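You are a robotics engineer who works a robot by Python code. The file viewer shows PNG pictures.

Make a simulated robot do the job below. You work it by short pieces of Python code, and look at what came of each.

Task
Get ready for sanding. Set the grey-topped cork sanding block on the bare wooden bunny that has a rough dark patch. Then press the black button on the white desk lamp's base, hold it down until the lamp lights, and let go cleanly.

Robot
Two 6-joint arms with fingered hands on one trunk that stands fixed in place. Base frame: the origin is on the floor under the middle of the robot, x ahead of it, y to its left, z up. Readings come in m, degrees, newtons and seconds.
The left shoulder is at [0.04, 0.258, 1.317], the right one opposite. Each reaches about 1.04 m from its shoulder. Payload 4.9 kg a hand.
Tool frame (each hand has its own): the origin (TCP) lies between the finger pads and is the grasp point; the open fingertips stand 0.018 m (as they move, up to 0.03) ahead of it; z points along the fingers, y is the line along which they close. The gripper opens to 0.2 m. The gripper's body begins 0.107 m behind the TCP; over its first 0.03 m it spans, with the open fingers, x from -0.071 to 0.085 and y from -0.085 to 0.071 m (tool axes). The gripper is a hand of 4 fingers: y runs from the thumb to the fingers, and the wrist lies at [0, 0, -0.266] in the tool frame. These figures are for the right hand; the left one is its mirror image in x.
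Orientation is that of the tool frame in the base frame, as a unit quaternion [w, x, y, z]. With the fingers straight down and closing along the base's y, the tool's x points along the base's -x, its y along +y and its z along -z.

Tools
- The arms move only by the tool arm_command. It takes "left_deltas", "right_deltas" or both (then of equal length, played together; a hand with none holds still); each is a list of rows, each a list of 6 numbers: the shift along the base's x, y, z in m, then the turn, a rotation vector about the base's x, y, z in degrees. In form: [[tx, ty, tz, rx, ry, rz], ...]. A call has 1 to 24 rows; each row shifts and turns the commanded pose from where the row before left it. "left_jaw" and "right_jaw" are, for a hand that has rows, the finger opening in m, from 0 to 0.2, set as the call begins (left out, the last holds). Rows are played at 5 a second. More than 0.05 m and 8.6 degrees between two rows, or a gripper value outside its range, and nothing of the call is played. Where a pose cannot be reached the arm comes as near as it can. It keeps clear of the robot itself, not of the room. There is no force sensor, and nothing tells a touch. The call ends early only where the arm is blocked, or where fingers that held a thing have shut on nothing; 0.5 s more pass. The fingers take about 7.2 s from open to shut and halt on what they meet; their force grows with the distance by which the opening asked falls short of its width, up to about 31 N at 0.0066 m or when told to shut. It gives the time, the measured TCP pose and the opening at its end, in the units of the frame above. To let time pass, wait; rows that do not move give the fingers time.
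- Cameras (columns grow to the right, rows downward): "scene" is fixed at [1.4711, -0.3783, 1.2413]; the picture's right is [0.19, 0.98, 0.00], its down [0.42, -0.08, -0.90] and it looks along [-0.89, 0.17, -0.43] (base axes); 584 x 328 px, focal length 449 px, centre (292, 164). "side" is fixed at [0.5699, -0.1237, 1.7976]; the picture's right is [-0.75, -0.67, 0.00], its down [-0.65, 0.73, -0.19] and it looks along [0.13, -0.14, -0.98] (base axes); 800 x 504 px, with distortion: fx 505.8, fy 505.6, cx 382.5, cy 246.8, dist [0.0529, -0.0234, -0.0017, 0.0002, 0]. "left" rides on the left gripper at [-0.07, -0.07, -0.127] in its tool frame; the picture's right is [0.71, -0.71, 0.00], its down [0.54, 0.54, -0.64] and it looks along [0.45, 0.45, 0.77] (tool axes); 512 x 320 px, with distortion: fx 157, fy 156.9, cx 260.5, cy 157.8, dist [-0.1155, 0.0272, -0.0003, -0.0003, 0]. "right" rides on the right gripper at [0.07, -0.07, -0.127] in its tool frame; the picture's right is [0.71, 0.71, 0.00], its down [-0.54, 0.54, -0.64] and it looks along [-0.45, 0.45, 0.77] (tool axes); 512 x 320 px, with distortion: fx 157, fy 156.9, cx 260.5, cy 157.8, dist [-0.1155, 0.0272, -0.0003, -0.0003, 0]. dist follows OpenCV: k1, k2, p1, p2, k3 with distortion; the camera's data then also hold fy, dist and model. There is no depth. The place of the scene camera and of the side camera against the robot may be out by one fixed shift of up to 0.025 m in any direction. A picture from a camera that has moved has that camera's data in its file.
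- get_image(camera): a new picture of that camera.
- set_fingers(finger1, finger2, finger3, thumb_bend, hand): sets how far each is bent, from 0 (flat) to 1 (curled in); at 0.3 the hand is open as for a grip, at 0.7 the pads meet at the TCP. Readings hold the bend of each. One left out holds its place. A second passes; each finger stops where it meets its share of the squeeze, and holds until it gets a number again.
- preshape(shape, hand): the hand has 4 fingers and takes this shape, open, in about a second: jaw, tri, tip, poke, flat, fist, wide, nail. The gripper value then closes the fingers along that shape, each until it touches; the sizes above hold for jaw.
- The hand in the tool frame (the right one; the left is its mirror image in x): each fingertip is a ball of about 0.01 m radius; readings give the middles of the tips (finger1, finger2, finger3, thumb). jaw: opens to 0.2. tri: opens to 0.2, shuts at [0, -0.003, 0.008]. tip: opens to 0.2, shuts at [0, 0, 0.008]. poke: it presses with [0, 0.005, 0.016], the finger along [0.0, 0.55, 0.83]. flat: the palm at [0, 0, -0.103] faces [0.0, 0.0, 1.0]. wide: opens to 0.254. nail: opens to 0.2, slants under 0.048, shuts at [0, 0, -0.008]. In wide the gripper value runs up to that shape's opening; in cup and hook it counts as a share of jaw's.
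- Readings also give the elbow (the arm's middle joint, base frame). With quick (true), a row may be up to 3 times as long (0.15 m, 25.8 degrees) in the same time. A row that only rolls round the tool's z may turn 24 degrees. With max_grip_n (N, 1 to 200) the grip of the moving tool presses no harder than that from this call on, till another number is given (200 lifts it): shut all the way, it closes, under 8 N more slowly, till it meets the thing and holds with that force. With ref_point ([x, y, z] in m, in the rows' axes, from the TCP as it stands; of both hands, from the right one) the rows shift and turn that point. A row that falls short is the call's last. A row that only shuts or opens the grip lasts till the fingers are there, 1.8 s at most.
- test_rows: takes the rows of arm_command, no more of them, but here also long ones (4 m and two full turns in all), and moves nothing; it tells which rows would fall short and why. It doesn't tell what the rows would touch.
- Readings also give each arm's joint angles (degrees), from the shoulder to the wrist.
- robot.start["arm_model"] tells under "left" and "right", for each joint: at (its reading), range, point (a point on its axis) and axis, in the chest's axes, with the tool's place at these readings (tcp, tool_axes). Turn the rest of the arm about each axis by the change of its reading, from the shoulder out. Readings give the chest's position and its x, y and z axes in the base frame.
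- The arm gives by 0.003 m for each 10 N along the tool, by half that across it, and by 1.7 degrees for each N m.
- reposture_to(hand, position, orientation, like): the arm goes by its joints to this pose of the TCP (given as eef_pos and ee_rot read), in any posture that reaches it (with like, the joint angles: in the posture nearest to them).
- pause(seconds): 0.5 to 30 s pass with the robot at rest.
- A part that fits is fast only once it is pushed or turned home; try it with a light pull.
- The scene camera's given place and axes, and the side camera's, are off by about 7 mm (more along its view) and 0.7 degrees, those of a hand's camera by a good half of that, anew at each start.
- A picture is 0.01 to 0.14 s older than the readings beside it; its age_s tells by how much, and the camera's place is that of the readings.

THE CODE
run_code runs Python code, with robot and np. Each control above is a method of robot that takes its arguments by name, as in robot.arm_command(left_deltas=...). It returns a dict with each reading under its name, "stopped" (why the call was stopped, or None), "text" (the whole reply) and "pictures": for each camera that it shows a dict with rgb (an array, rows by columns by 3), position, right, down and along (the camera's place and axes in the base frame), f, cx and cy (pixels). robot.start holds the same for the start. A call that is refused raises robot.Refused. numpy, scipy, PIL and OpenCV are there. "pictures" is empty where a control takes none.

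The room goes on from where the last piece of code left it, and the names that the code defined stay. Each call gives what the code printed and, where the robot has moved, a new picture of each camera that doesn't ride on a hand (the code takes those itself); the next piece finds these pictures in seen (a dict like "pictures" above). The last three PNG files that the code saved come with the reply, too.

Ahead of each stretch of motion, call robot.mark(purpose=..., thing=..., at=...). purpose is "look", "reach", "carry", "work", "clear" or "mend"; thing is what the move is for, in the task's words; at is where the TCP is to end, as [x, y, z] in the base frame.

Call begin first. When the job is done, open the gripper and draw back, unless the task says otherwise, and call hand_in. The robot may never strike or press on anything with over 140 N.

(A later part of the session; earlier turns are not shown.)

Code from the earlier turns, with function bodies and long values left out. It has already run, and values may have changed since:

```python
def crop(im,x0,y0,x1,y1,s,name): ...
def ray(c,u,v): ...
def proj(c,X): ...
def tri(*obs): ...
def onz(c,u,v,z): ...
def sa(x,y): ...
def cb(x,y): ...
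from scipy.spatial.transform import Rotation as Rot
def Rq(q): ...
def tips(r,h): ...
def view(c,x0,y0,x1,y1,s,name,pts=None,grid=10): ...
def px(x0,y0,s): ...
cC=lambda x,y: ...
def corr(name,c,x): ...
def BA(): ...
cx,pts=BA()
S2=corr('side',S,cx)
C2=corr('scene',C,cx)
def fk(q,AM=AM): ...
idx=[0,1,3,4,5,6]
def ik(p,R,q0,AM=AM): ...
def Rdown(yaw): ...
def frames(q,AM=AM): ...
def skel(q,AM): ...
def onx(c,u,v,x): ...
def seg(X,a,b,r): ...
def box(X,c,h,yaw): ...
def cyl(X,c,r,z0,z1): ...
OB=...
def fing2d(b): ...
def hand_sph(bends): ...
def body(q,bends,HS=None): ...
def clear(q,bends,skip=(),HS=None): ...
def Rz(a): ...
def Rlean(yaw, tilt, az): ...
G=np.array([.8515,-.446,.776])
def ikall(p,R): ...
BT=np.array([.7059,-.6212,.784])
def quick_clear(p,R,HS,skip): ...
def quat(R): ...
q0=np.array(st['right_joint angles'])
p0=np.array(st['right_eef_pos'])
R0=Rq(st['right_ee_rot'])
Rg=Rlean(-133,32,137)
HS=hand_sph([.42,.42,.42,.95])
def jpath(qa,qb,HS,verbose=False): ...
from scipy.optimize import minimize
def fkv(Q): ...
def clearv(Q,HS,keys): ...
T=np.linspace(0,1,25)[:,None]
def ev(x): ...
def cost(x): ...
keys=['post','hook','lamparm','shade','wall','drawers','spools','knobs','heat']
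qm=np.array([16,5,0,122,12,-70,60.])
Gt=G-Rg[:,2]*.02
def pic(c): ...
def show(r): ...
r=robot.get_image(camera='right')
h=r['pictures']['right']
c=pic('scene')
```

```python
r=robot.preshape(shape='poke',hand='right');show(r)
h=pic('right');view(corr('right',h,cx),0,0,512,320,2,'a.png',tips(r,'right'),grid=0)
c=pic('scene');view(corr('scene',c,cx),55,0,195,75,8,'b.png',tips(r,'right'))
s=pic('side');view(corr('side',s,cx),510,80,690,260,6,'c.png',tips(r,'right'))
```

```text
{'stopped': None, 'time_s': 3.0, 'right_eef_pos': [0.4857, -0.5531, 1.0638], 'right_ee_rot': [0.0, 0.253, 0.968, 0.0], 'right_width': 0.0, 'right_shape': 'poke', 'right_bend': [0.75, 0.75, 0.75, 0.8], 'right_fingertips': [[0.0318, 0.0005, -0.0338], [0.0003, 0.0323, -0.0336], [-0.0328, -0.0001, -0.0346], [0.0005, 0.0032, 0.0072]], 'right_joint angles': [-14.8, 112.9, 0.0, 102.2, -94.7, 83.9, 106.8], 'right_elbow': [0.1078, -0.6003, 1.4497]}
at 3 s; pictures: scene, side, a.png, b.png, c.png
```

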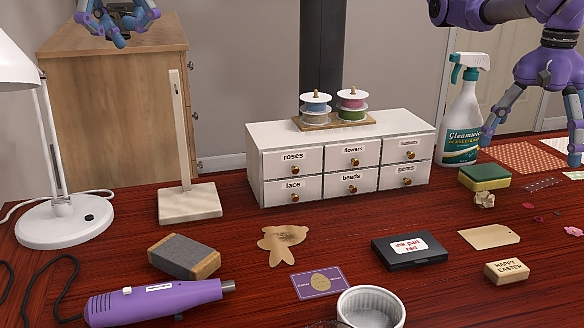

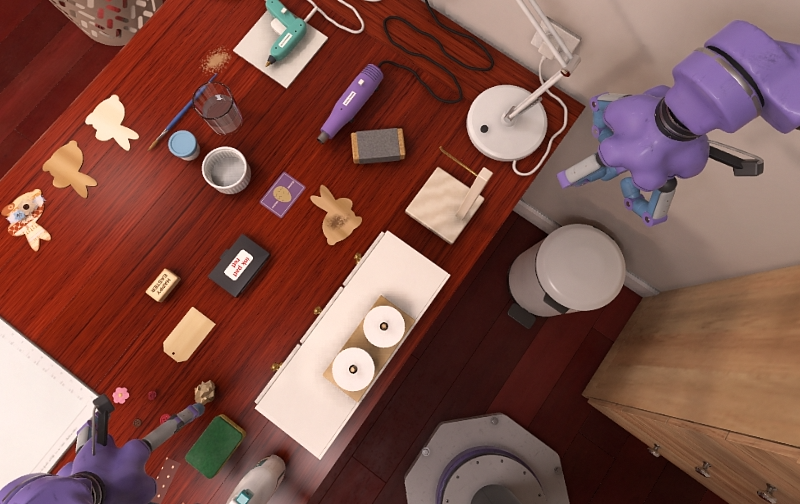

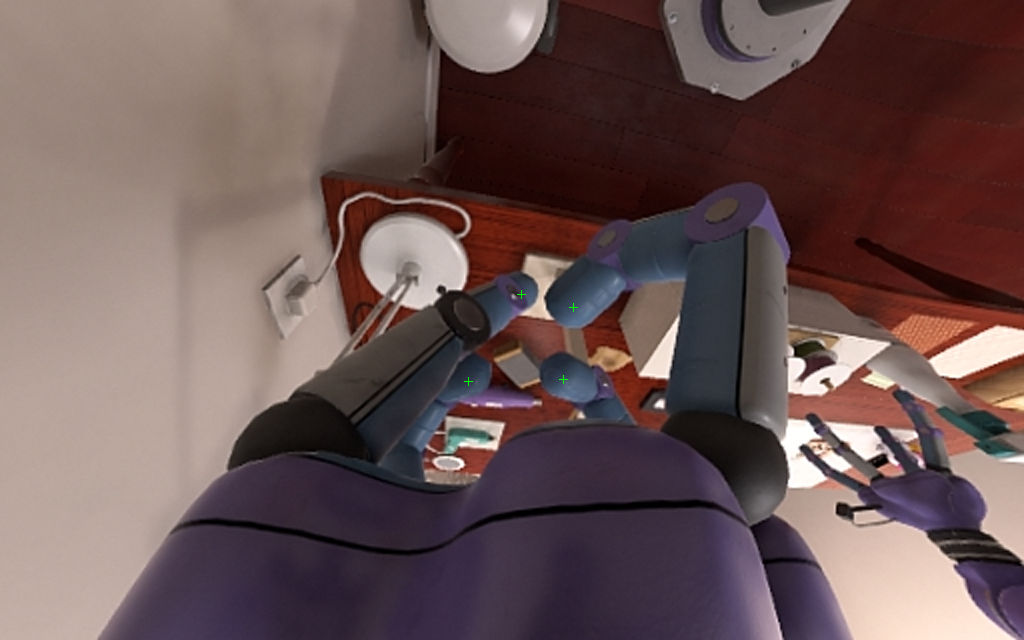

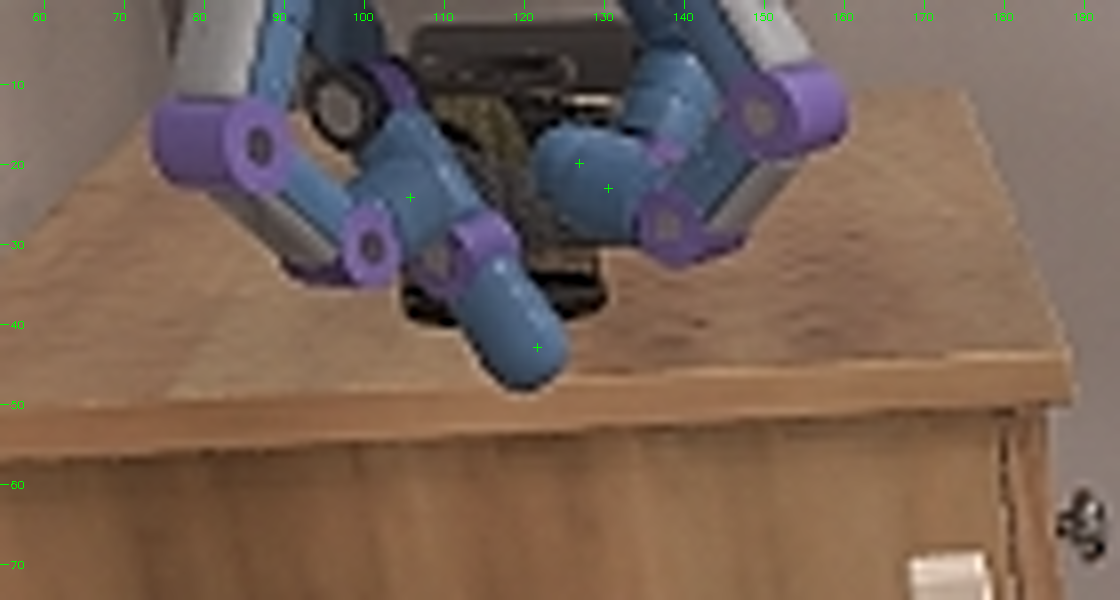

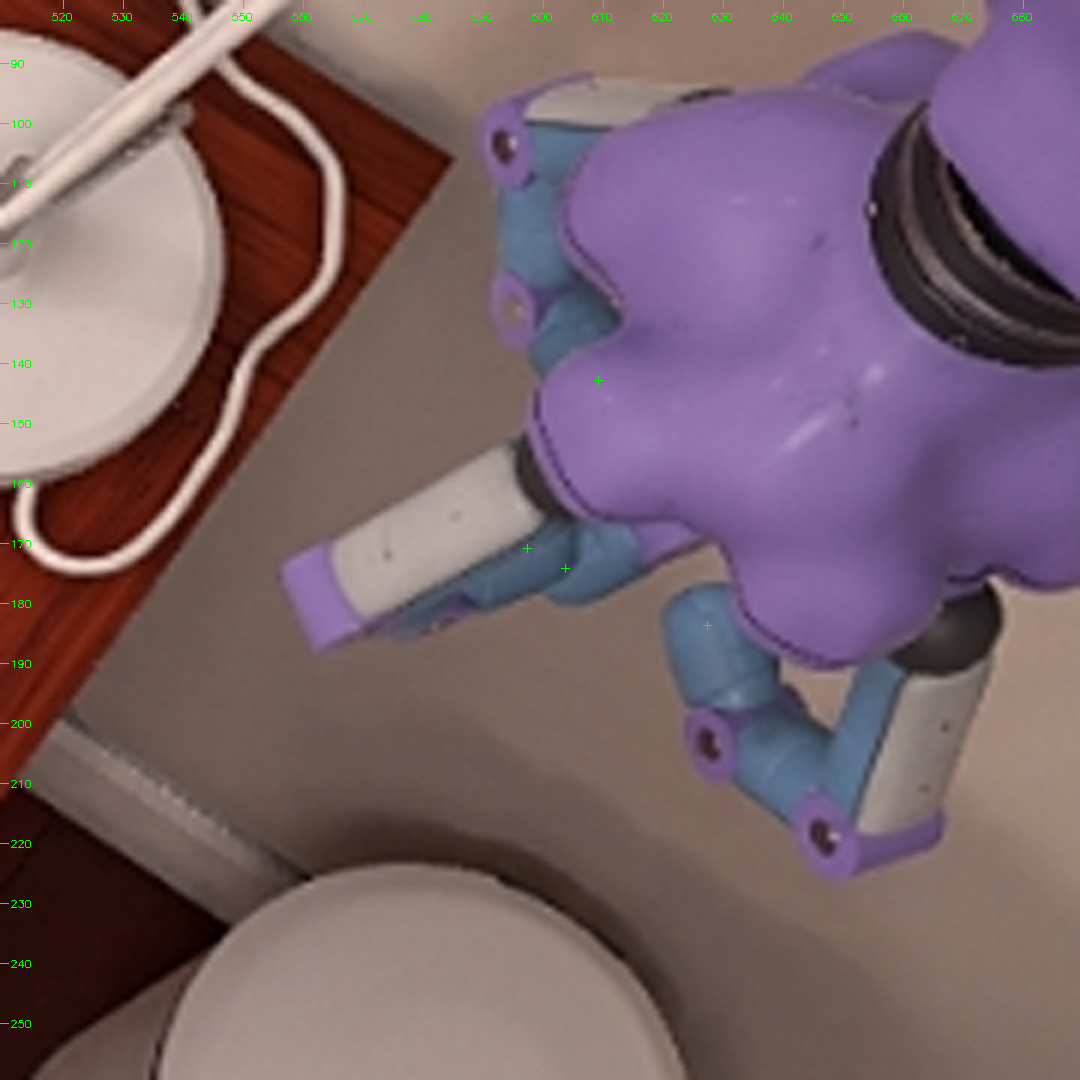

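```python
s6=px(510,80,6);c8=px(55,0,8)
for a,b in [((505,146),(260,146)),((513,311),(372,247))]:
    X,e=tri((S2,*s6(*a)),(C2,*c8(*b)));print(R0.T@(X-p0),e)
def fing2d(b):
    base=np.array([.055,-.11])
    if b=='tuck': J=[base,[.089,-.052],[.056,-.025],[.032,-.034]]
    elif b=='poke': J=[base,[.036,-.046],[.012,-.013],[-.003,.007]]
    elif b=='flat': J=[base,[.055,-.046],[.055,-.005],[.055,.019]]
    else:
        rr=.11-(b-.3)/.4*.1;pr=np.interp(b,[.3,.4,.5,.7],[.093,.092,.082,.046]);pz=-.11+np.sqrt(.066**2-(pr-.055)**2)
        J=[base,[pr,pz],[pr+(rr-pr)*.62+.004,pz+(.009-pz)*.62],[rr,.009]]
    J=np.array(J,float);L=[J[0]]
    for k,n in enumerate([3,2,2]):
        for j in range(1,n+1):L.append(J[k]+(J[k+1]-J[k])*j/n)
    return np.array(L)
HG=hand_sph([.43,'tuck',.43,.42]);HP=hand_sph(['tuck','tuck','tuck','poke']);HF=hand_sph(['tuck','tuck','tuck',.48])
G=np.array([.8515,-.446,.779]);B=np.array([.818,-.274,.782])
for tilt,az in [(33,140),(34,140),(35,138),(35,140),(36,137),(37,137)]:
    R=Rlean(47,tilt,az);q,e=ik(G-R[:,2]*.009,R,[50,6,0,30,0,-65,-116]);print(tilt,az,q.round(1),round(e,1),clearv(q[None],HG,keys)[:2])
    for dy in [-8,-12,-15]:
        R2_=Rz(dy)@R;q2,e=ik(B-R2_[:,2]*.009,R2_,q);print('     ',dy,q2.round(1),round(e,1),clearv(q2[None],HG,keys)[:3])
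for name,H,tp in [('poke',HP,[0,.003,.007]),('thumb.48',HF,[0,-.065,.009]),('f1.48',hand_sph([.48,'tuck','tuck','poke']),[.065,0,.009])]:
  res=[]
  for yaw in range(-30,130,10):
    best=(-9,)
    for tilt in range(4,36,2):
        for az in range(80,260,10):
            R=Rlean(yaw,tilt,az);p=BT+[0,0,.007]-R@tp
            c,o=quick_clear(p,R,H,())
            if c>best[0]:best=(c,tilt,az,o,p,R)
    q,e=ik(best[4],best[5],[50,20,0,30,20,-80,-100]);res.append((best[0],yaw,best[1:3],q.round(0),round(e,1),[(float(a),b,c) for a,b,c in best[3][:2]]))
  for x in sorted(res,key=lambda x:-x[0])[:5]:print(name,x[1:])
```

```text
[-0.0894  0.0086 -0.0547] [7.384875571421878e-05, 7.384875571449482e-05]
[-0.058   0.0076 -0.0274] [0.00013806644554237809, 0.00013806644554228568]
33 140 [  53.1    7.     0.    25.2   -1.6  -61.1 -117.4] 0.0 [(0.01888, 'heat', 'f2_6', 0), (0.02454, 'hook', 'wrist', 0)]
      -8 [ 45.5  -7.8   0.   38.9 -11.9 -78.8 -93.2] 0.0 [(0.00958, 'drawers', 'lobe', 0), (0.01044, 'knobs', 'lobe', 0), (0.01095, 'spools', 'fore', 0)]
      -12 [ 48.5  -8.1   0.   33.6 -13.3 -79.3 -87.4] 0.0 [(0.00977, 'knobs', 'lobe', 0), (0.01155, 'drawers', 'f0_3', 0), (0.017, 'spools', 'fore', 0)]
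      -15 [ 51.3  -8.3   0.   28.6 -14.4 -79.2 -82.9] 0.0 [(0.00998, 'knobs', 'lobe', 0), (0.01079, 'drawers', 'f0_3', 0), (0.02286, 'spools', 'fore', 0)]
34 140 [  51.7    6.9    0.    27.3   -2.4  -61.1 -116.9] 0.0 [(0.01902, 'heat', 'f2_6', 0), (0.02621, 'hook', 'wrist', 0)]
      -8 [ 44.9  -8.1   0.   39.4 -13.3 -78.3 -92.9] 0.0 [(0.00737, 'spools', 'fore', 0), (0.0082, 'knobs', 'lobe', 0), (0.00827, 'drawers', 'lobe', 0)]
      -12 [ 47.9  -8.4   0.   34.2 -14.8 -78.9 -87. ] 0.0 [(0.00767, 'knobs', 'lobe', 0), (0.01097, 'drawers', 'lobe', 0), (0.01351, 'spools', 'fore', 0)]
      -15 [ 50.8  -8.6   0.   29.1 -15.8 -78.9 -82.4] 0.0 [(0.00804, 'knobs', 'lobe', 0), (0.01036, 'drawers', 'f0_3', 0), (0.01951, 'spools', 'fore', 0)]
35 138 [  52.     6.3    0.    26.4   -5.1  -60.8 -115.3] 0.0 [(0.01851, 'heat', 'f2_6', 0), (0.03297, 'hook', 'wrist', 0)]
      -8 [ 45.8  -8.5   0.   37.4 -15.5 -78.2 -91.5] 0.0 [(0.00672, 'spools', 'fore', 0), (0.00706, 'knobs', 'lobe', 0), (0.00913, 'drawers', 'lobe', 0)]
      -12 [ 49.3  -8.8   0.   31.3 -16.9 -78.7 -85.4] 0.0 [(0.00716, 'knobs', 'lobe', 0), (0.01132, 'drawers', 'f0_3', 0), (0.01403, 'spools', 'fore', 0)]
      -15 [ 52.8  -9.    0.   25.  -18.1 -78.3 -80.6] 0.0 [(0.008, 'knobs', 'lobe', 0), (0.01075, 'drawers', 'f0_3', 0), (0.02125, 'spools', 'fore', 0)]
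35 140 [  50.5    6.7    0.    29.    -3.2  -61.  -116.4] 0.0 [(0.01917, 'heat', 'f2_6', 0), (0.02808, 'hook', 'wrist', 0)]
      -8 [ 44.4  -8.3   0.   39.9 -14.7 -77.8 -92.5] 0.0 [(0.00387, 'spools', 'fore', 0), (0.00596, 'knobs', 'lobe', 0), (0.00702, 'drawers', 'lobe', 0)]
      -12 [ 47.4  -8.7   0.   34.6 -16.2 -78.5 -86.5] 0.0 [(0.00559, 'knobs', 'lobe', 0), (0.00983, 'drawers', 'lobe', 0), (0.01009, 'spools', 'fore', 0)]
      -15 [ 50.3  -8.9   0.   29.5 -17.3 -78.6 -81.9] 0.0 [(0.00611, 'knobs', 'lobe', 0), (0.00994, 'drawers', 'f0_3', 0), (0.01624, 'spools', 'fore', 0)]
36 137 [  51.7    6.     0.    26.6   -7.1  -60.6 -114.3] 0.0 [(0.01832, 'heat', 'f2_6', 0), (0.03748, 'hook', 'wrist', 0)]
      -8 [ 46.1  -8.9   0.   36.5 -17.3 -77.9 -90.6] 0.0 [(0.00495, 'spools', 'fore', 0), (0.00555, 'knobs', 'lobe', 0), (0.00905, 'drawers', 'lobe', 0)]
      -12 [ 49.9  -9.1   0.   29.8 -18.7 -78.3 -84.3] 0.0 [(0.00609, 'knobs', 'lobe', 0), (0.01128, 'drawers', 'f0_3', 0), (0.01304, 'spools', 'fore', 0)]
      -15 [ 53.9  -9.3   0.   22.5 -20.  -77.7 -79.2] 0.0 [(0.00728, 'knobs', 'lobe', 0), (0.01079, 'drawers', 'f0_3', 0), (0.02119, 'spools', 'fore', 0)]
37 137 [  50.6    5.8    0.    28.2   -8.   -60.4 -113.7] 0.0 [(0.01843, 'heat', 'f2_6', 0), (0.03972, 'hook', 'wrist', 0)]
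      -8 [ 45.6  -9.1   0.   36.8 -18.8 -77.5 -90.1] 0.0 [(0.00162, 'spools', 'fore', 0), (0.00343, 'knobs', 'lobe', 0), (0.00795, 'drawers', 'lobe', 0)]
      -12 [ 49.4  -9.4   0.   30.1 -20.2 -78.  -83.8] 0.0 [(0.0042, 'knobs', 'lobe', 0), (0.00992, 'spools', 'fore', 0), (0.01085, 'drawers', 'f0_3', 0)]
      -15 [ 53.5  -9.5   0.   22.7 -21.4 -77.5 -78.5] 0.0 [(0.0056, 'knobs', 'lobe', 0), (0.0104, 'drawers', 'f0_3', 0), (0.0183, 'spools', 'fore', 0)]
poke (100, (16, 100), array([  47.,   23.,    0.,   38.,   27.,  -95., -172.]), np.float64(19.5), [(0.0178, 'lamparm', 'f0_5'), (0.0229, 'post', 'fore')])
poke (110, (18, 120), array([  38.,   23.,    0.,   52.,   29.,  -95., -172.]), np.float64(41.5), [(0.0168, 'lamparm', 'f1_5'), (0.0208, 'post', 'fore')])
poke (20, (34, 140), array([ 23.,  29.,   0.,  67.,  29., -75., -96.]), np.float64(0.0), [(0.0115, 'lamparm', 'lobe'), (0.0156, 'post', 'wrist')])
poke (90, (18, 100), array([  50.,   23.,    0.,   32.,   25.,  -91., -170.]), np.float64(0.0), [(0.0113, 'lamparm', 'f0_5'), (0.0139, 'post', 'fore')])
poke (120, (26, 130), array([  31.,   22.,    0.,   61.,   20.,  -90., -172.]), np.float64(61.3), [(0.0112, 'lamparm', 'f1_5'), (0.0126, 'post', 'wrist')])
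thumb.48 (60, (34, 150), array([  11.,   32.,    0.,   77.,   35.,  -69., -134.]), np.float64(0.0), [(0.0217, 'lamparm', 'f3_6'), (0.0316, 'post', 'lobe')])
thumb.48 (50, (30, 150), array([  14.,   31.,    0.,   75.,   38.,  -76., -123.]), np.float64(0.0), [(0.0207, 'lamparm', 'f3_6'), (0.0293, 'post', 'lobe')])
thumb.48 (70, (34, 170), array([   9.,   38.,    0.,   75.,   54.,  -62., -153.]), np.float64(0.0), [(0.0193, 'lamparm', 'cam'), (0.0457, 'post', 'f2_3')])
thumb.48 (40, (30, 150), array([  15.,   29.,    0.,   75.,   37.,  -76., -113.]), np.float64(0.0), [(0.0191, 'lamparm', 'f3_5'), (0.0228, 'post', 'wrist')])
thumb.48 (0, (6, 80), array([ 56.,  21.,   0.,  24.,  35., -97., -79.]), np.float64(0.0), [(0.0154, 'lamparm', 'f3_5'), (0.0159, 'post', 'fore')])
f1.48 (-30, (26, 120), array([ 52.,  23.,   0.,  30.,  17., -77., -53.]), np.float64(0.0), [(0.0187, 'lamparm', 'cam'), (0.0256, 'post', 'fore')])
f1.48 (120, (4, 170), array([  34.,   26.,    0.,   60.,   55., -113., -172.]), np.float64(51.8), [(0.017, 'lamparm', 'f0_5'), (0.0171, 'post', 'f2_3')])
f1.48 (100, (4, 80), array([  47.,   23.,    0.,   39.,   43., -105., -172.]), np.float64(9.7), [(0.0159, 'lamparm', 'f0_5'), (0.0193, 'post', 'fore')])
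f1.48 (110, (4, 80), array([  41.,   23.,    0.,   49.,   47., -111., -172.]), np.float64(28.6), [(0.0157, 'post', 'f2_3'), (0.0174, 'lamparm', 'f0_5')])
f1.48 (90, (6, 80), array([  56.,   21.,    0.,   24.,   35.,  -97., -169.]), np.float64(0.0), [(0.0154, 'lamparm', 'f0_5'), (0.0159, 'post', 'fore')])
at 3 s; pictures: none, as the robot has not moved
```

```python
Rg=Rlean(47,34,139);Gt=G-Rg[:,2]*.009
HS=HP
qm=np.array([18,8,0,118,14,-70,-120.])
dev,sink,L,A,c,p,R=ev(qm[idx]);print(dev,sink,c,p[-1])
assert c[0][0]>.045 and dev<.17
robot.mark(purpose='reach',thing='grey-topped cork sanding block',at=[float(v) for v in Gt])
r=robot.reposture_to(hand='right',position=[float(v) for v in p[-1]],orientation=quat(R[-1]),like=[float(v) for v in qm]);show(r)
h=pic('right');view(corr('right',h,cx),0,0,512,320,2,'a.png',None,grid=0)
```

```text
0.12587123751670626 0.01187989792267885 [(0.04175, 'post', 'f3_7', 4), (0.06235, 'hook', 'f3_7', 4), (0.1019, 'lamparm', 'f2_3', 0), (0.15772, 'wall', 'elbow', 4), (0.16469, 'shade', 'f0_5', 18)] [ 0.7426 -0.3285  1.1804]
Traceback (most recent call last):
  File "code20", line 6, in <module>
    assert c[0][0]>.045 and dev<.17
           ^^^^^^^^^^^^^^^^^^^^^^^^
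AssertionError
at 3 s; pictures: none, as the robot has not moved
```

```python
qm=np.array([22,8,0,114,14,-72,-120.])
dev,sink,L,A,c,p,R=ev(qm[idx]);print(dev,sink,c,p[-1])
assert c[0][0]>.045 and dev<.17
robot.mark(purpose='reach',thing='grey-topped cork sanding block',at=[float(v) for v in Gt])
r=robot.reposture_to(hand='right',position=[float(v) for v in p[-1]],orientation=quat(R[-1]),like=[float(v) for v in qm]);show(r)
h=pic('right');view(corr('right',h,cx),0,0,512,320,2,'a.png',None,grid=0)
```

```text
0.14003555045846183 0.008442780499519742 [(0.04076, 'post', 'f3_7', 4), (0.0626, 'hook', 'f3_7', 4), (0.1019, 'lamparm', 'f2_3', 0), (0.13956, 'shade', 'f0_5', 18), (0.15609, 'wall', 'elbow', 5)] [ 0.7634 -0.3381  1.185 ]
Traceback (most recent call last):
  File "code21", line 4, in <module>
    assert c[0][0]>.045 and dev<.17
           ^^^^^^^^^^^^^^^^^^^^^^^^
AssertionError
at 3 s; pictures: none, as the robot has not moved
```

```python
for x in [[18,20,115,14,-65,-120],[18,20,115,25,-65,-120],[18,15,118,25,-75,-120],[18,15,118,5,-75,-115],[20,12,118,14,-85,-118],[16,20,120,14,-80,-120]]:
    dev,sink,L,A,c,p,R=ev(np.array(x,float));print(x,round(dev,3),round(sink,3),round(L,3),c[:4],p[-1])
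```

```text
[18, 20, 115, 14, -65, -120] 0.109 0.008 0.796 [(0.04433, 'post', 'f3_7', 4), (0.06568, 'hook', 'f3_7', 4), (0.1019, 'lamparm', 'f2_3', 0), (0.13666, 'shade', 'f0_5', 19)] [ 0.7511 -0.3977  1.1887]
[18, 20, 115, 25, -65, -120] 0.13 0.007 0.793 [(0.04753, 'post', 'f3_7', 4), (0.06884, 'hook', 'f3_7', 4), (0.1019, 'lamparm', 'f2_3', 0), (0.14311, 'shade', 'f0_5', 18)] [ 0.7546 -0.3579  1.1759]
[18, 15, 118, 25, -75, -120] 0.146 0.008 0.807 [(0.04509, 'post', 'f3_7', 4), (0.06638, 'hook', 'f3_7', 4), (0.1019, 'lamparm', 'f2_3', 0), (0.15277, 'shade', 'f0_5', 18)] [ 0.7372 -0.338   1.1638]
[18, 15, 118, 5, -75, -115] 0.107 0.01 0.823 [(0.03882, 'post', 'f3_7', 4), (0.0603, 'hook', 'f3_7', 4), (0.1019, 'lamparm', 'f2_3', 0), (0.14641, 'shade', 'f0_5', 18)] [ 0.7245 -0.4154  1.1898]
[20, 12, 118, 14, -85, -118] 0.147 0.008 0.838 [(0.03937, 'post', 'f3_7', 4), (0.06149, 'hook', 'f3_7', 4), (0.1019, 'lamparm', 'f2_3', 0), (0.13952, 'shade', 'f0_5', 17)] [ 0.7235 -0.3859  1.1653]
[16, 20, 120, 14, -80, -120] 0.122 0.009 0.829 [(0.04111, 'post', 'f3_7', 4), (0.06261, 'hook', 'f3_7', 4), (0.1019, 'lamparm', 'f2_3', 0), (0.14719, 'shade', 'f0_5', 18)] [ 0.7102 -0.4175  1.1684]
at 3 s; pictures: none, as the robot has not moved
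```

```python
qm=np.array([18,18,0,115,25,-66,-120.])
dev,sink,L,A,c,p,R=ev(qm[idx]);print(dev,sink,c,p[-1])
robot.mark(purpose='reach',thing='grey-topped cork sanding block',at=[float(v) for v in Gt])
r=robot.reposture_to(hand='right',position=[float(v) for v in p[-1]],orientation=quat(R[-1]),like=[float(v) for v in qm]);show(r)
cmd_p,cmd_R=p[-1].copy(),R[-1].copy()
h=pic('right');view(corr('right',h,cx),0,0,512,320,2,'a.png',None,grid=0)
```

```text
0.1351053386504598 0.007539774952264544 [(0.04673, 'post', 'f3_7', 4), (0.06799, 'hook', 'f3_7', 4), (0.1019, 'lamparm', 'f2_3', 0), (0.14505, 'shade', 'f0_5', 18), (0.15691, 'wall', 'elbow', 5)] [ 0.7548 -0.3474  1.1694]
Traceback (most recent call last):
  File "code23", line 5, in <module>
    r=robot.reposture_to(hand='right',position=[float(v) for v in p[-1]],orientation=quat(R[-1]),like=[float(v) for v in qm]);show(r)
Refused: it found no way there; nothing moved
at 3 s; pictures: scene, side
```

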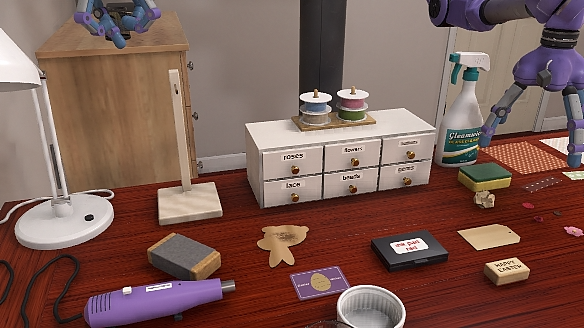

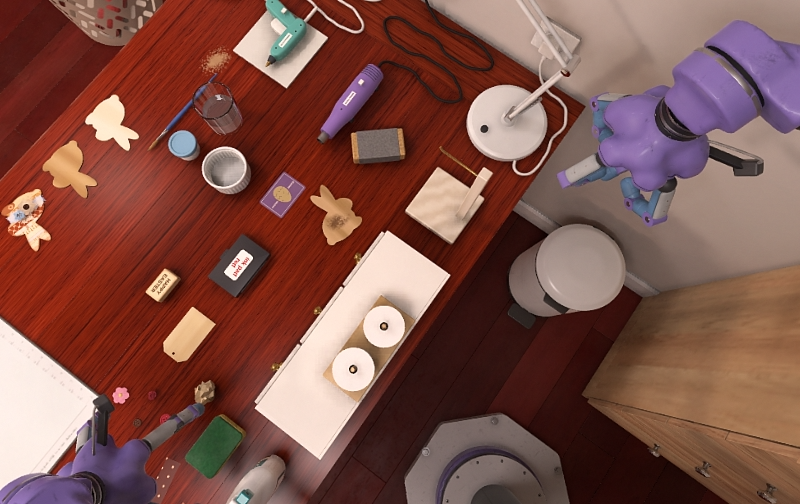

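```python
def rows_from(ps,Rs,pa,Ra):
    out=[]
    for p_,R_ in zip(ps,Rs):
        out.append([float(v) for v in np.r_[p_-pa,np.degrees(Rot.from_matrix(R_@Ra.T).as_rotvec())]]);pa,Ra=p_,R_
    return out
rows=rows_from(p[1:],R[1:],p0,R0)
print(robot.test_rows(right_deltas=rows)['text'])
print(robot.test_rows(right_deltas=rows_from(p[-1:],R[-1:],p0,R0))['text'])
print(robot.test_rows(right_deltas=rows_from([p[-1],Gt+[0,.1,.15],Gt],[R[-1],Rg,Rg],p0,R0))['text'])
```

```text
every row is in reach
right fingertips at the last pose, as now bent (base frame): [[0.717, -0.374, 1.161], [0.717, -0.33, 1.148], [0.727, -0.319, 1.192], [0.762, -0.347, 1.164]]
right hand would fall short: row 1 (row 1: joint 2 at its end (1 is at the shoulder); short by 0.174 m and 54.0 degrees; another posture of the arm reaches the last pose)
right fingertips at the last pose, as now bent (base frame): [[0.717, -0.374, 1.161], [0.717, -0.33, 1.148], [0.727, -0.319, 1.192], [0.762, -0.347, 1.164]]
right hand would fall short: row 1, 2, 3 (row 1: joint 2 at its end (1 is at the shoulder); short by 0.174 m and 54.0 degrees; another posture of the arm reaches the last pose)
right fingertips at the last pose, as now bent (base frame): [[0.812, -0.455, 0.813], [0.814, -0.413, 0.795], [0.855, -0.407, 0.815], [0.85, -0.445, 0.778]]
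at 3 s; pictures: scene, side
```

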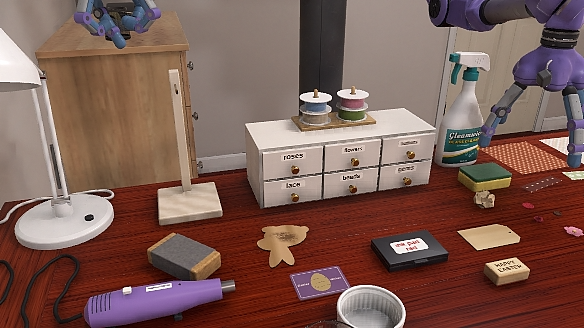

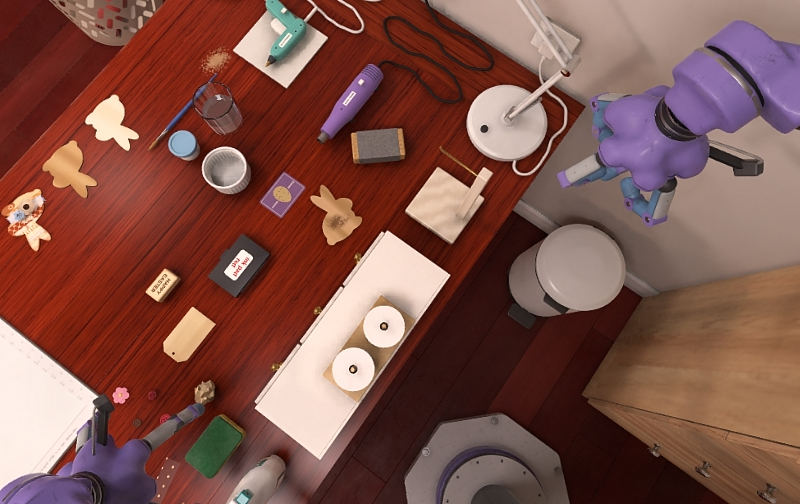

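```python
pp=Gt+[-.012,.028,.06]
qp,e=ik(pp,Rg,[48,5,0,40,0,-70,-115]);print(qp,e,clearv(qp[None],HG,keys)[:3])
TT=np.linspace(0,1,41)[:,None]
def bez(a,b,c,d,T): return (1-T)**3*a+3*(1-T)**2*T*b+3*(1-T)*T**2*c+T**3*d
def mk(x,T=TT):
    b=np.zeros(7);c=np.zeros(7);b[idx]=x[:6];c[idx]=x[6:];return bez(q0,b,c,qp,T)
def dists(Q,HS,keys):
    p,R,ps=fkv(Q);X,r,nm=HS;w=ps[:,5]
    Y=np.concatenate([p[:,None]+np.einsum('nij,kj->nki',R,X),w[:,None]+(ps[:,4]-w)[:,None]*np.r_[0,np.linspace(.1,1,12)][None,:,None]],1)
    rr=np.r_[r,.06,[.048]*3,[.037]*9]
    return {k:(OB[k](Y.reshape(-1,3)).reshape(len(Q),-1)-rr).min(1) for k in keys},p,R
def cst(x):
    Q=mk(x);D,p,R=dists(Q,HP,['post','hook','lamparm','shade','drawers','spools'])
    m=np.interp(TT[:,0],[0,.75,1],[.06,.06,.04])
    pen=sum((np.maximum(0,(m+(.04 if k in('shade','lamparm') else 0))-d)**2).sum() for k,d in D.items())
    dl=np.linalg.norm(np.diff(p,axis=0),axis=1);da=Rot.from_matrix(R[1:]@R[:-1].transpose(0,2,1)).magnitude()
    return 40*(dl**2).sum()+40*.06*(da**2).sum()+2000*pen+40*.01*(np.radians(np.diff(Q,axis=0))**2).sum()
x0=np.r_[[5,55,115,-20,0,-30],[25,-5,125,40,-90,-125]]
s=minimize(lambda y:cst(y*50),x0/50,method='L-BFGS-B',options=dict(maxiter=150,eps=1e-5));xs=s.x*50
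Qd=mk(xs,np.linspace(0,1,801)[:,None]);pd,Rd,_=fkv(Qd)
dl=np.linalg.norm(np.diff(pd,axis=0),axis=1);da=np.degrees(Rot.from_matrix(Rd[1:]@Rd[:-1].transpose(0,2,1)).magnitude());dq=np.abs(np.diff(Qd,axis=0)).max(1)
w=np.r_[0,np.cumsum(np.max([dl/.035,da/7.5,dq/9],0))];print(s.fun,dl.sum(),da.sum(),w[-1])
n=int(np.ceil(w[-1]));ii=np.searchsorted(w,np.linspace(0,w[-1],n+1)-1e-9).clip(0,800)
Q=Qd[ii];D,pq,Rq_=dists(Q,HP,['post','hook','lamparm','shade','drawers','spools','wall'])
for i in range(len(Q)):print(i,Q[i].round(0),pq[i].round(3),min((round(float(D[k][i]),3),k) for k in D))
rows=rows_from(pq[1:],Rq_[1:],pq[0],Rq_[0])
print(robot.test_rows(right_deltas=rows[:24])['text'])
```

```text
[  44.6918    5.1039    0.       48.5493    4.2192  -78.9612 -114.0746] 5.496267041402851e-12 [(0.03545, 'hook', 'cam', 0), (0.04929, 'drawers', 'lobe', 0), (0.05321, 'heat', 'f2_7', 0)]
2.1661850857714517 0.7643991138155761 193.45096127626826 36.06929887586619
0 [-15. 113.   0. 102. -95.  84. 107.] [ 0.487 -0.554  1.063] (0.102, 'lamparm')
1 [-18. 119.   0. 100. -86.  75. 104.] [ 0.517 -0.553  1.074] (0.102, 'lamparm')
2 [-20. 123.   0.  98. -77.  67. 100.] [ 0.549 -0.542  1.081] (0.091, 'post')
3 [-22. 125.   0.  97. -69.  59.  95.] [ 0.577 -0.528  1.087] (0.083, 'post')
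4 [-24. 127.   0.  97. -61.  52.  89.] [ 0.603 -0.512  1.091] (0.069, 'post')
5 [-24. 127.   0.  97. -54.  45.  82.] [ 0.624 -0.498  1.096] (0.062, 'post')
6 [-25. 127.   0.  97. -48.  39.  76.] [ 0.643 -0.486  1.102] (0.063, 'post')
7 [-25. 126.   0.  97. -41.  33.  68.] [ 0.66  -0.476  1.109] (0.063, 'post')
8 [-25. 124.   0.  98. -35.  27.  60.] [ 0.674 -0.471  1.117] (0.06, 'post')
9 [-24. 121.   0.  99. -29.  21.  51.] [ 0.686 -0.468  1.126] (0.061, 'post')
10 [-23. 118.   0. 101. -24.  15.  42.] [ 0.694 -0.47   1.134] (0.063, 'post')
11 [-22. 114.   0. 102. -19.  10.  34.] [ 0.701 -0.473  1.142] (0.064, 'post')
12 [-21. 110.   0. 103. -14.   5.  25.] [ 0.705 -0.479  1.149] (0.068, 'post')
13 [-19. 106.   0. 104.  -9.   1.  16.] [ 0.707 -0.486  1.154] (0.073, 'post')
14 [-18. 102.   0. 106.  -5.  -4.   7.] [ 0.708 -0.492  1.158] (0.079, 'post')
15 [-16.  97.   0. 107.  -1.  -8.  -2.] [ 0.708 -0.499  1.161] (0.086, 'post')
16 [-14.  92.   0. 108.   2. -12. -11.] [ 0.708 -0.504  1.163] (0.091, 'post')
17 [-12.  87.   0. 109.   6. -16. -19.] [ 0.707 -0.508  1.164] (0.095, 'post')
18 [-10.  82.   0. 110.   9. -20. -28.] [ 0.707 -0.51   1.164] (0.097, 'post')
19 [ -7.  77.   0. 111.  12. -24. -37.] [ 0.708 -0.51   1.163] (0.092, 'post')
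20 [ -5.  71.   0. 112.  14. -28. -46.] [ 0.71  -0.509  1.161] (0.087, 'post')
21 [ -2.  65.   0. 112.  17. -32. -54.] [ 0.714 -0.505  1.16 ] (0.084, 'post')
22 [  1.  59.   0. 112.  19. -36. -63.] [ 0.719 -0.498  1.158] (0.083, 'post')
23 [  4.  53.   0. 112.  21. -39. -72.] [ 0.727 -0.49   1.156] (0.082, 'post')
24 [  7.  47.   0. 111.  23. -43. -80.] [ 0.737 -0.48   1.153] (0.083, 'hook')
25 [ 11.  40.   0. 109.  24. -48. -89.] [ 0.751 -0.466  1.149] (0.08, 'hook')
26 [ 15.  33.   0. 107.  24. -52. -98.] [ 0.77  -0.45   1.142] (0.076, 'post')
27 [  20.   25.    0.  103.   24.  -56. -106.] [ 0.794 -0.43   1.129] (0.069, 'hook')
28 [  24.   20.    0.   99.   23.  -60. -112.] [ 0.817 -0.41   1.112] (0.059, 'hook')
29 [  28.   15.    0.   94.   22.  -64. -116.] [ 0.837 -0.394  1.09 ] (0.053, 'hook')
30 [  31.   12.    0.   88.   20.  -67. -119.] [ 0.853 -0.381  1.064] (0.05, 'hook')
31 [  34.    9.    0.   82.   18.  -69. -120.] [ 0.866 -0.371  1.033] (0.051, 'hook')
32 [  36.    7.    0.   76.   16.  -72. -121.] [ 0.872 -0.367  0.999] (0.051, 'hook')
33 [  39.    6.    0.   70.   13.  -73. -120.] [ 0.874 -0.369  0.966] (0.046, 'hook')
34 [  41.    5.    0.   64.   11.  -75. -119.] [ 0.87  -0.375  0.932] (0.043, 'hook')
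35 [  42.    5.    0.   59.    9.  -77. -118.] [ 0.861 -0.386  0.901] (0.041, 'hook')
36 [  44.    5.    0.   53.    6.  -78. -116.] [ 0.85  -0.399  0.873] (0.041, 'hook')
37 [  45.    5.    0.   49.    4.  -79. -114.] [ 0.836 -0.415  0.846] (0.035, 'hook')
every row is in reach
right fingertips at the last pose, as now bent (base frame): [[0.697, -0.495, 1.133], [0.703, -0.449, 1.137], [0.708, -0.456, 1.183], [0.743, -0.478, 1.15]]
at 3 s; pictures: scene, side
```

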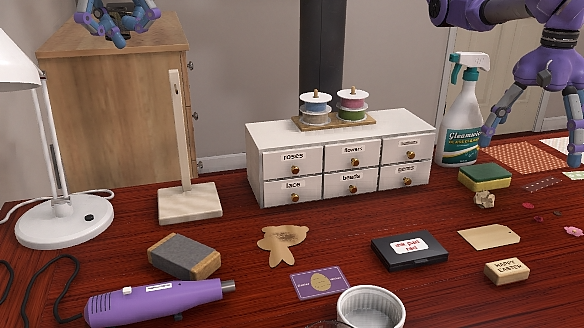

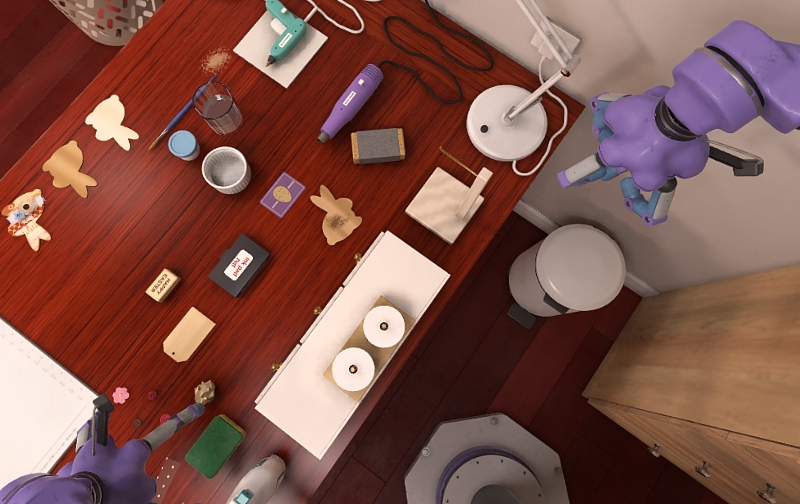

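```python
sel=list(range(1,21))+[23,27,32,37]
print(robot.test_rows(right_deltas=rows_from(pq[sel],Rq_[sel],pq[0],Rq_[0]))['text'])
print(robot.test_rows(right_deltas=rows_from(pq[sel],Rq_[sel],p0,R0))['text'])
print(pq[0]-p0,np.degrees(Rot.from_matrix(Rq_[0]@R0.T).as_rotvec()))
```

```text
every row is in reach
right fingertips at the last pose, as now bent (base frame): [[0.799, -0.425, 0.874], [0.801, -0.383, 0.856], [0.842, -0.378, 0.876], [0.836, -0.415, 0.839]]
right hand would fall short: row 22, 23, 24 (row 22: joint 2 at its end (1 is at the shoulder); short by 0.033 m and 5.0 degrees; another posture of the arm reaches the last pose)
right fingertips at the last pose, as now bent (base frame): [[0.8, -0.427, 0.873], [0.802, -0.384, 0.856], [0.843, -0.379, 0.875], [0.838, -0.416, 0.838]]
[ 0.0013 -0.0011 -0.0003] [ 0.008  -0.018   0.1837]
at 3 s; pictures: scene, side
```

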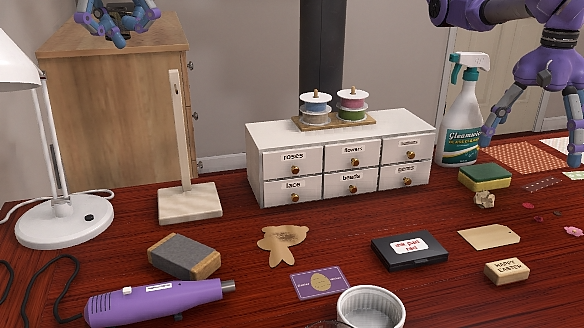

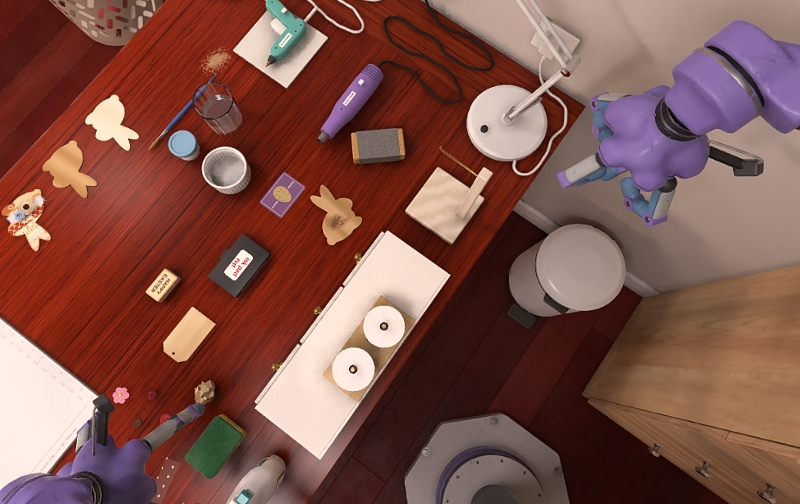

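```python
from scipy.special import comb
NC=4
def mk(x,T=TT):
    Cp=np.zeros((NC,7));Cp[:,idx]=x.reshape(NC,6);Cp=np.vstack([q0,Cp,qp]);n=NC+1
    return sum(comb(n,k)*(1-T)**(n-k)*T**k*Cp[k] for k in range(n+1))
def fav(Q):
    i=np.where((Q[:-1,1]>=90)&(Q[1:,1]<90))[0][0];f=(Q[i,1]-90)/(Q[i,1]-Q[i+1,1]);q=Q[i]+f*(Q[i+1]-Q[i])
    Gd=np.gradient(Q,axis=0);dq=Gd[i]*(1-f)+Gd[i+1]*f
    ps,ax,tcp=frames(q);J=np.array([np.r_[np.cross(ax[k],tcp-ps[k]),.3*ax[k]] for k in idx]).T
    mn=J.T@np.linalg.solve(J@J.T+1e-4*np.eye(6),J@dq[idx]);return mn[1]/dq[1]
def cst2(x): return cst(x)+30*max(0,.6-fav(mk(x)))**2
Bm=np.hstack([comb(NC+1,k)*(1-TT)**(NC+1-k)*TT**k for k in range(NC+2)])
x0=np.linalg.lstsq(Bm,Qd[::20],rcond=None)[0][1:-1][:,idx].ravel()
s=minimize(lambda y:cst2(y*50),x0/50,method='L-BFGS-B',options=dict(maxiter=150,eps=1e-5));xs2=s.x*50
Qe=mk(xs2,np.linspace(0,1,801)[:,None]);pd,Rd,_=fkv(Qe)
dl=np.linalg.norm(np.diff(pd,axis=0),axis=1);da=np.degrees(Rot.from_matrix(Rd[1:]@Rd[:-1].transpose(0,2,1)).magnitude());dq=np.abs(np.diff(Qe,axis=0)).max(1)
w=np.r_[0,np.cumsum(np.max([dl/.035,da/7.5,dq/9],0))];print(s.fun,fav(mk(xs2)),dl.sum(),da.sum(),w[-1])
n=int(np.ceil(w[-1]));ii=np.searchsorted(w,np.linspace(0,w[-1],n+1)-1e-9).clip(0,800)
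Q=Qe[ii];D,pq,Rq_=dists(Q,HP,['post','hook','lamparm','shade','drawers','spools','wall'])
for i in range(len(Q)):print(i,Q[i].round(0),pq[i].round(3),min((round(float(D[k][i]),3),k) for k in D))
sel=list(range(1,22))+[26,n-6,n]
for off in [[0,0,0],[.002,-.002,0],[-.002,.002,0],[0,0,.002],[.001,-.001,0]]:
    print(off,robot.test_rows(right_deltas=rows_from(pq[sel]+off,Rq_[sel],pq[0],Rq_[0]))['text'].split('\n')[0])
```

```text
1.8604870669669318 0.59905124020137 0.6844647271570441 178.66050840606647 34.24893613795692
0 [-15. 113.   0. 102. -95.  84. 107.] [ 0.487 -0.554  1.063] (0.102, 'lamparm')
1 [-16. 116.   0. 102. -89.  75. 104.] [ 0.514 -0.544  1.068] (0.101, 'post')
2 [-18. 118.   0. 101. -83.  67. 100.] [ 0.542 -0.537  1.075] (0.09, 'post')
3 [-19. 120.   0. 100. -77.  61.  94.] [ 0.569 -0.53   1.085] (0.086, 'post')
4 [-20. 121.   0.  98. -70.  54.  88.] [ 0.594 -0.523  1.094] (0.081, 'post')
5 [-20. 122.   0.  98. -64.  48.  81.] [ 0.616 -0.515  1.103] (0.077, 'post')
6 [-21. 122.   0.  97. -57.  42.  73.] [ 0.637 -0.505  1.111] (0.079, 'post')
7 [-22. 122.   0.  97. -50.  37.  65.] [ 0.653 -0.496  1.119] (0.083, 'post')
8 [-22. 121.   0.  98. -43.  31.  56.] [ 0.668 -0.486  1.125] (0.077, 'post')
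9 [-22. 119.   0.  98. -36.  26.  47.] [ 0.679 -0.479  1.131] (0.074, 'post')
10 [-22. 117.   0. 100. -29.  21.  38.] [ 0.687 -0.474  1.136] (0.072, 'post')
11 [-21. 114.   0. 101. -22.  16.  30.] [ 0.693 -0.47   1.139] (0.069, 'post')
12 [-21. 111.   0. 102. -16.  11.  21.] [ 0.697 -0.469  1.142] (0.065, 'post')
13 [-20. 108.   0. 104.  -9.   6.  12.] [ 0.699 -0.469  1.144] (0.063, 'post')
14 [-19. 104.   0. 106.  -4.   1.   3.] [ 0.699 -0.471  1.144] (0.061, 'post')
15 [-18. 100.   0. 108.   2.  -4.  -6.] [ 0.698 -0.473  1.144] (0.061, 'post')
16 [-16.  96.   0. 109.   8.  -9. -14.] [ 0.697 -0.476  1.142] (0.06, 'post')
17 [-15.  91.   0. 111.  13. -14. -23.] [ 0.695 -0.478  1.14 ] (0.06, 'post')
18 [-12.  86.   0. 112.  18. -19. -32.] [ 0.694 -0.479  1.138] (0.06, 'post')
19 [-10.  80.   0. 113.  23. -24. -41.] [ 0.694 -0.479  1.136] (0.06, 'post')
20 [ -7.  74.   0. 114.  27. -30. -50.] [ 0.695 -0.479  1.134] (0.06, 'post')
21 [ -3.  68.   0. 114.  31. -35. -59.] [ 0.7   -0.479  1.132] (0.061, 'post')
22 [  1.  61.   0. 114.  34. -41. -67.] [ 0.708 -0.478  1.131] (0.063, 'post')
23 [  5.  53.   0. 112.  37. -47. -76.] [ 0.721 -0.478  1.129] (0.067, 'post')
24 [ 11.  45.   0. 109.  38. -54. -85.] [ 0.742 -0.478  1.125] (0.071, 'hook')
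25 [ 18.  36.   0. 103.  37. -61. -93.] [ 0.772 -0.475  1.115] (0.062, 'hook')
26 [ 25.  29.   0.  97.  35. -67. -99.] [ 0.801 -0.469  1.099] (0.06, 'hook')
27 [  30.   23.    0.   90.   33.  -71. -104.] [ 0.828 -0.459  1.08 ] (0.063, 'hook')
28 [  35.   18.    0.   83.   29.  -75. -107.] [ 0.85  -0.445  1.058] (0.056, 'hook')
29 [  40.   14.    0.   75.   25.  -78. -109.] [ 0.868 -0.43   1.032] (0.054, 'hook')
30 [  44.   10.    0.   68.   20.  -80. -111.] [ 0.878 -0.415  1.004] (0.053, 'hook')
31 [  47.    7.    0.   60.   15.  -82. -112.] [ 0.88  -0.403  0.972] (0.052, 'hook')
32 [  49.    6.    0.   54.   11.  -82. -113.] [ 0.874 -0.399  0.938] (0.048, 'hook')
33 [  49.    5.    0.   50.    7.  -82. -113.] [ 0.864 -0.4    0.906] (0.043, 'hook')
34 [  47.    5.    0.   48.    5.  -81. -114.] [ 0.85  -0.407  0.875] (0.041, 'hook')
35 [  45.    5.    0.   49.    4.  -79. -114.] [ 0.836 -0.415  0.846] (0.035, 'hook')
[0, 0, 0] every row is in reach
[0.002, -0.002, 0] right hand would fall short: row 22, 23, 24 (row 22: joint 2 at its end (1 is at the shoulder); short by 0.019 m and 3.0 degrees; another posture of the arm reaches the last pose)
[-0.002, 0.002, 0] right hand would fall short: row 15, 16, 17, 18, 19, 20, 21, 22, 23, 24 (row 15: the arm can't take that pose from this posture; short by 0.003 m and 4.0 degrees; another posture of the arm reaches the last pose)
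[0, 0, 0.002] right hand would fall short: row 15, 16, 17, 18, 22, 23, 24 (row 15: the arm can't take that pose from this posture; short by 0.003 m and 4.0 degrees; another posture of the arm reaches the last pose)
[0.001, -0.001, 0] right hand would fall short: row 22, 23, 24 (row 22: joint 2 at its end (1 is at the shoulder); short by 0.019 m and 3.0 degrees; another posture of the arm reaches the last pose)
at 3 s; pictures: scene, side
```

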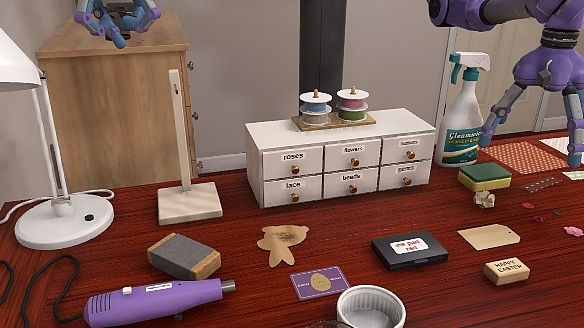

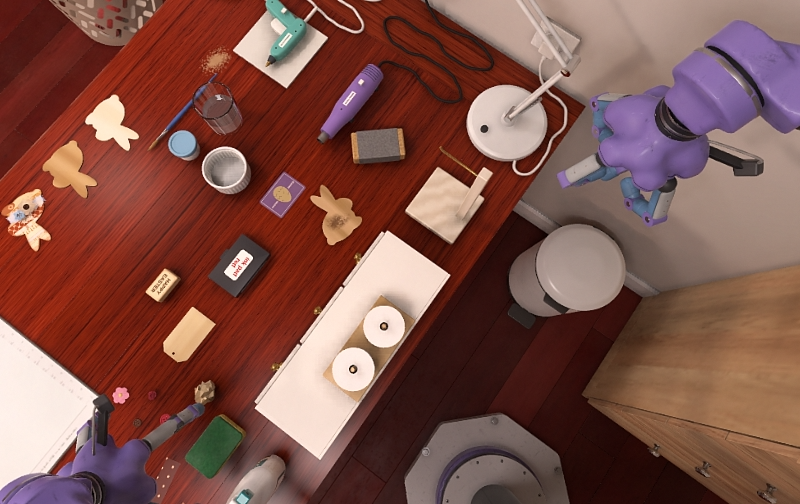

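```python
def q6fold(Q):
    i=np.where((Q[:-1,1]>=90)&(Q[1:,1]<90))[0][0];f=(Q[i,1]-90)/(Q[i,1]-Q[i+1,1]);return (Q[i]+f*(Q[i+1]-Q[i]))[5]
plans={}
for name,pen in [('wristfirst',lambda v:max(0,v+45)),('foldfirst',lambda v:max(0,45-v))]:
    xi=xs2 if name=='wristfirst' else np.array([q0+(qm-q0)*t for t in [.3,.6,.95,1.05]])[:,idx].ravel()
    s=minimize(lambda y:cst2(y*50)+.003*pen(q6fold(mk(y*50)))**2,xi/50,method='L-BFGS-B',options=dict(maxiter=120,eps=1e-5));xs3=s.x*50
    Qe=mk(xs3,np.linspace(0,1,801)[:,None]);pd,Rd,_=fkv(Qe)
    dl=np.linalg.norm(np.diff(pd,axis=0),axis=1);da=np.degrees(Rot.from_matrix(Rd[1:]@Rd[:-1].transpose(0,2,1)).magnitude());dq=np.abs(np.diff(Qe,axis=0)).max(1)
    w=np.r_[0,np.cumsum(np.max([dl/.035,da/7.5,dq/9],0))];print(name,s.fun,fav(mk(xs3)),dl.sum(),da.sum(),w[-1])
    n=int(np.ceil(w[-1]));ii=np.searchsorted(w,np.linspace(0,w[-1],n+1)-1e-9).clip(0,800)
    Q=Qe[ii];D,pq,Rq_=dists(Q,HP,['post','hook','lamparm','shade','drawers','spools','wall']);plans[name]=(Q,pq,Rq_)
    for i in range(0,len(Q),2):print(i,Q[i].round(0),pq[i].round(3),min((round(float(D[k][i]),3),k) for k in D))
    sel=list(range(1,23))+[27,n-3]
    for off in [[0,0,0],[.002,-.002,0],[.001,-.001,0],[-.001,.001,0],[-.002,.002,0],[0,0,.002]]:
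        print(off,robot.test_rows(right_deltas=rows_from(pq[sel]+off,Rq_[sel],pq[0],Rq_[0]))['text'].split('\n')[0])
```

```text
wristfirst 2.8378186219514956 0.5460001263752619 0.892124056844961 212.5646922446378 36.27960449617757
0 [-15. 113.   0. 102. -95.  84. 107.] [ 0.487 -0.554  1.063] (0.102, 'lamparm')
2 [-19. 117.   0.  99. -78.  73.  93.] [ 0.516 -0.526  1.061] (0.097, 'post')
4 [-23. 125.   0.  96. -60.  62.  77.] [ 0.565 -0.502  1.082] (0.072, 'post')
6 [-27. 133.   0.  94. -44.  51.  62.] [ 0.622 -0.472  1.108] (0.061, 'post')
8 [-29. 139.   0.  94. -28.  39.  48.] [ 0.672 -0.44   1.127] (0.076, 'post')
10 [-31. 142.   0.  96. -12.  24.  32.] [ 0.71  -0.416  1.137] (0.076, 'post')
12 [-30. 138.   0. 102.   2.   6.  15.] [ 0.723 -0.422  1.134] (0.064, 'post')
14 [-27. 125.   0. 109.  12. -11.  -2.] [ 0.706 -0.451  1.124] (0.061, 'post')
16 [-21. 107.   0. 115.  16. -26. -16.] [ 0.684 -0.471  1.12 ] (0.062, 'post')
18 [-15.  90.   0. 119.  16. -37. -28.] [ 0.675 -0.479  1.129] (0.064, 'post')
20 [ -8.  72.   0. 120.  14. -46. -40.] [ 0.679 -0.487  1.146] (0.073, 'post')
22 [  0.  54.   0. 119.  11. -53. -51.] [ 0.693 -0.498  1.161] (0.084, 'post')
24 [ 10.  37.   0. 113.   6. -59. -64.] [ 0.723 -0.504  1.162] (0.085, 'post')
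26 [ 21.  20.   0. 103.  -1. -64. -78.] [ 0.778 -0.488  1.14 ] (0.071, 'post')
28 [ 29.  11.   0.  91.  -6. -66. -89.] [ 0.828 -0.456  1.108] (0.057, 'hook')
30 [ 37.   5.   0.  78.  -8. -68. -99.] [ 0.87  -0.423  1.066] (0.055, 'hook')
32 [  42.    3.    0.   65.   -8.  -70. -108.] [ 0.891 -0.405  1.003] (0.063, 'hook')
34 [  45.    3.    0.   55.   -5.  -73. -112.] [ 0.882 -0.407  0.937] (0.049, 'hook')
36 [  45.    4.    0.   50.    0.  -76. -114.] [ 0.854 -0.414  0.875] (0.041, 'hook')
[0, 0, 0] every row is in reach
[0.002, -0.002, 0] right hand would fall short: row 23, 24 (row 23: joint 2 at its end (1 is at the shoulder); short by 0.071 m and 11.0 degrees; another posture of the arm reaches the last pose)
[0.001, -0.001, 0] every row is in reach
[-0.001, 0.001, 0] every row is in reach
[-0.002, 0.002, 0] every row is in reach
[0, 0, 0.002] every row is in reach
foldfirst 2.1714427115015997 2.2936505368098077 0.7214366504858004 229.12864577909232 35.01784124397654
0 [-15. 113.   0. 102. -95.  84. 107.] [ 0.487 -0.554  1.063] (0.102, 'lamparm')
2 [ -9. 106.   0.  99. -90.  78. 102.] [ 0.536 -0.551  1.087] (0.105, 'lamparm')
4 [ -6. 100.   0.  96. -82.  69.  95.] [ 0.579 -0.539  1.103] (0.102, 'post')
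6 [ -5.  95.   0.  94. -72.  59.  86.] [ 0.616 -0.521  1.117] (0.093, 'post')
8 [ -6.  91.   0.  94. -59.  47.  75.] [ 0.649 -0.502  1.133] (0.086, 'post')
10 [ -6.  86.   0.  96. -45.  34.  62.] [ 0.677 -0.489  1.151] (0.076, 'post')
12 [ -7.  80.   0.  99. -29.  20.  45.] [ 0.699 -0.484  1.168] (0.062, 'post')
14 [ -6.  74.   0. 102. -14.   6.  28.] [ 0.711 -0.488  1.176] (0.06, 'post')
16 [ -4.  68.   0. 106.  -1.  -7.  10.] [ 0.719 -0.491  1.176] (0.06, 'post')
18 [ -1.  61.   0. 108.  10. -19.  -7.] [ 0.725 -0.491  1.173] (0.06, 'post')
20 [  4.  53.   0. 110.  19. -31. -25.] [ 0.735 -0.487  1.17 ] (0.061, 'hook')
22 [ 11.  44.   0. 108.  25. -43. -43.] [ 0.753 -0.482  1.167] (0.061, 'hook')
24 [ 19.  35.   0. 104.  28. -55. -60.] [ 0.783 -0.477  1.158] (0.062, 'hook')
26 [ 29.  25.   0.  95.  27. -65. -76.] [ 0.826 -0.466  1.132] (0.061, 'hook')
28 [ 37.  16.   0.  83.  24. -73. -88.] [ 0.862 -0.445  1.088] (0.057, 'hook')
30 [ 43.  10.   0.  71.  18. -78. -97.] [ 0.881 -0.419  1.033] (0.053, 'hook')
32 [  46.    6.    0.   61.   13.  -81. -104.] [ 0.88  -0.399  0.971] (0.051, 'hook')
34 [  47.    5.    0.   52.    7.  -81. -109.] [ 0.862 -0.397  0.905] (0.042, 'hook')
36 [  45.    5.    0.   49.    4.  -79. -114.] [ 0.836 -0.415  0.846] (0.035, 'hook')
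[0, 0, 0] every row is in reach
[0.002, -0.002, 0] right hand would fall short: row 23, 24 (row 23: joint 2 at its end (1 is at the shoulder); short by 0.065 m and 20.0 degrees; another posture of the arm reaches the last pose)
[0.001, -0.001, 0] every row is in reach
[-0.001, 0.001, 0] every row is in reach
[-0.002, 0.002, 0] right hand would fall short: row 8, 9, 10, 11, 12, 13, 14, 15, 16, 17, 18, 19, 20, 21, 22, 23, 24 (row 8: the arm can't take that pose from this posture; short by 0.018 m and 8.0 degrees; another posture of the arm reaches the last pose)
[0, 0, 0.002] every row is in reach
at 3 s; pictures: scene, side
```

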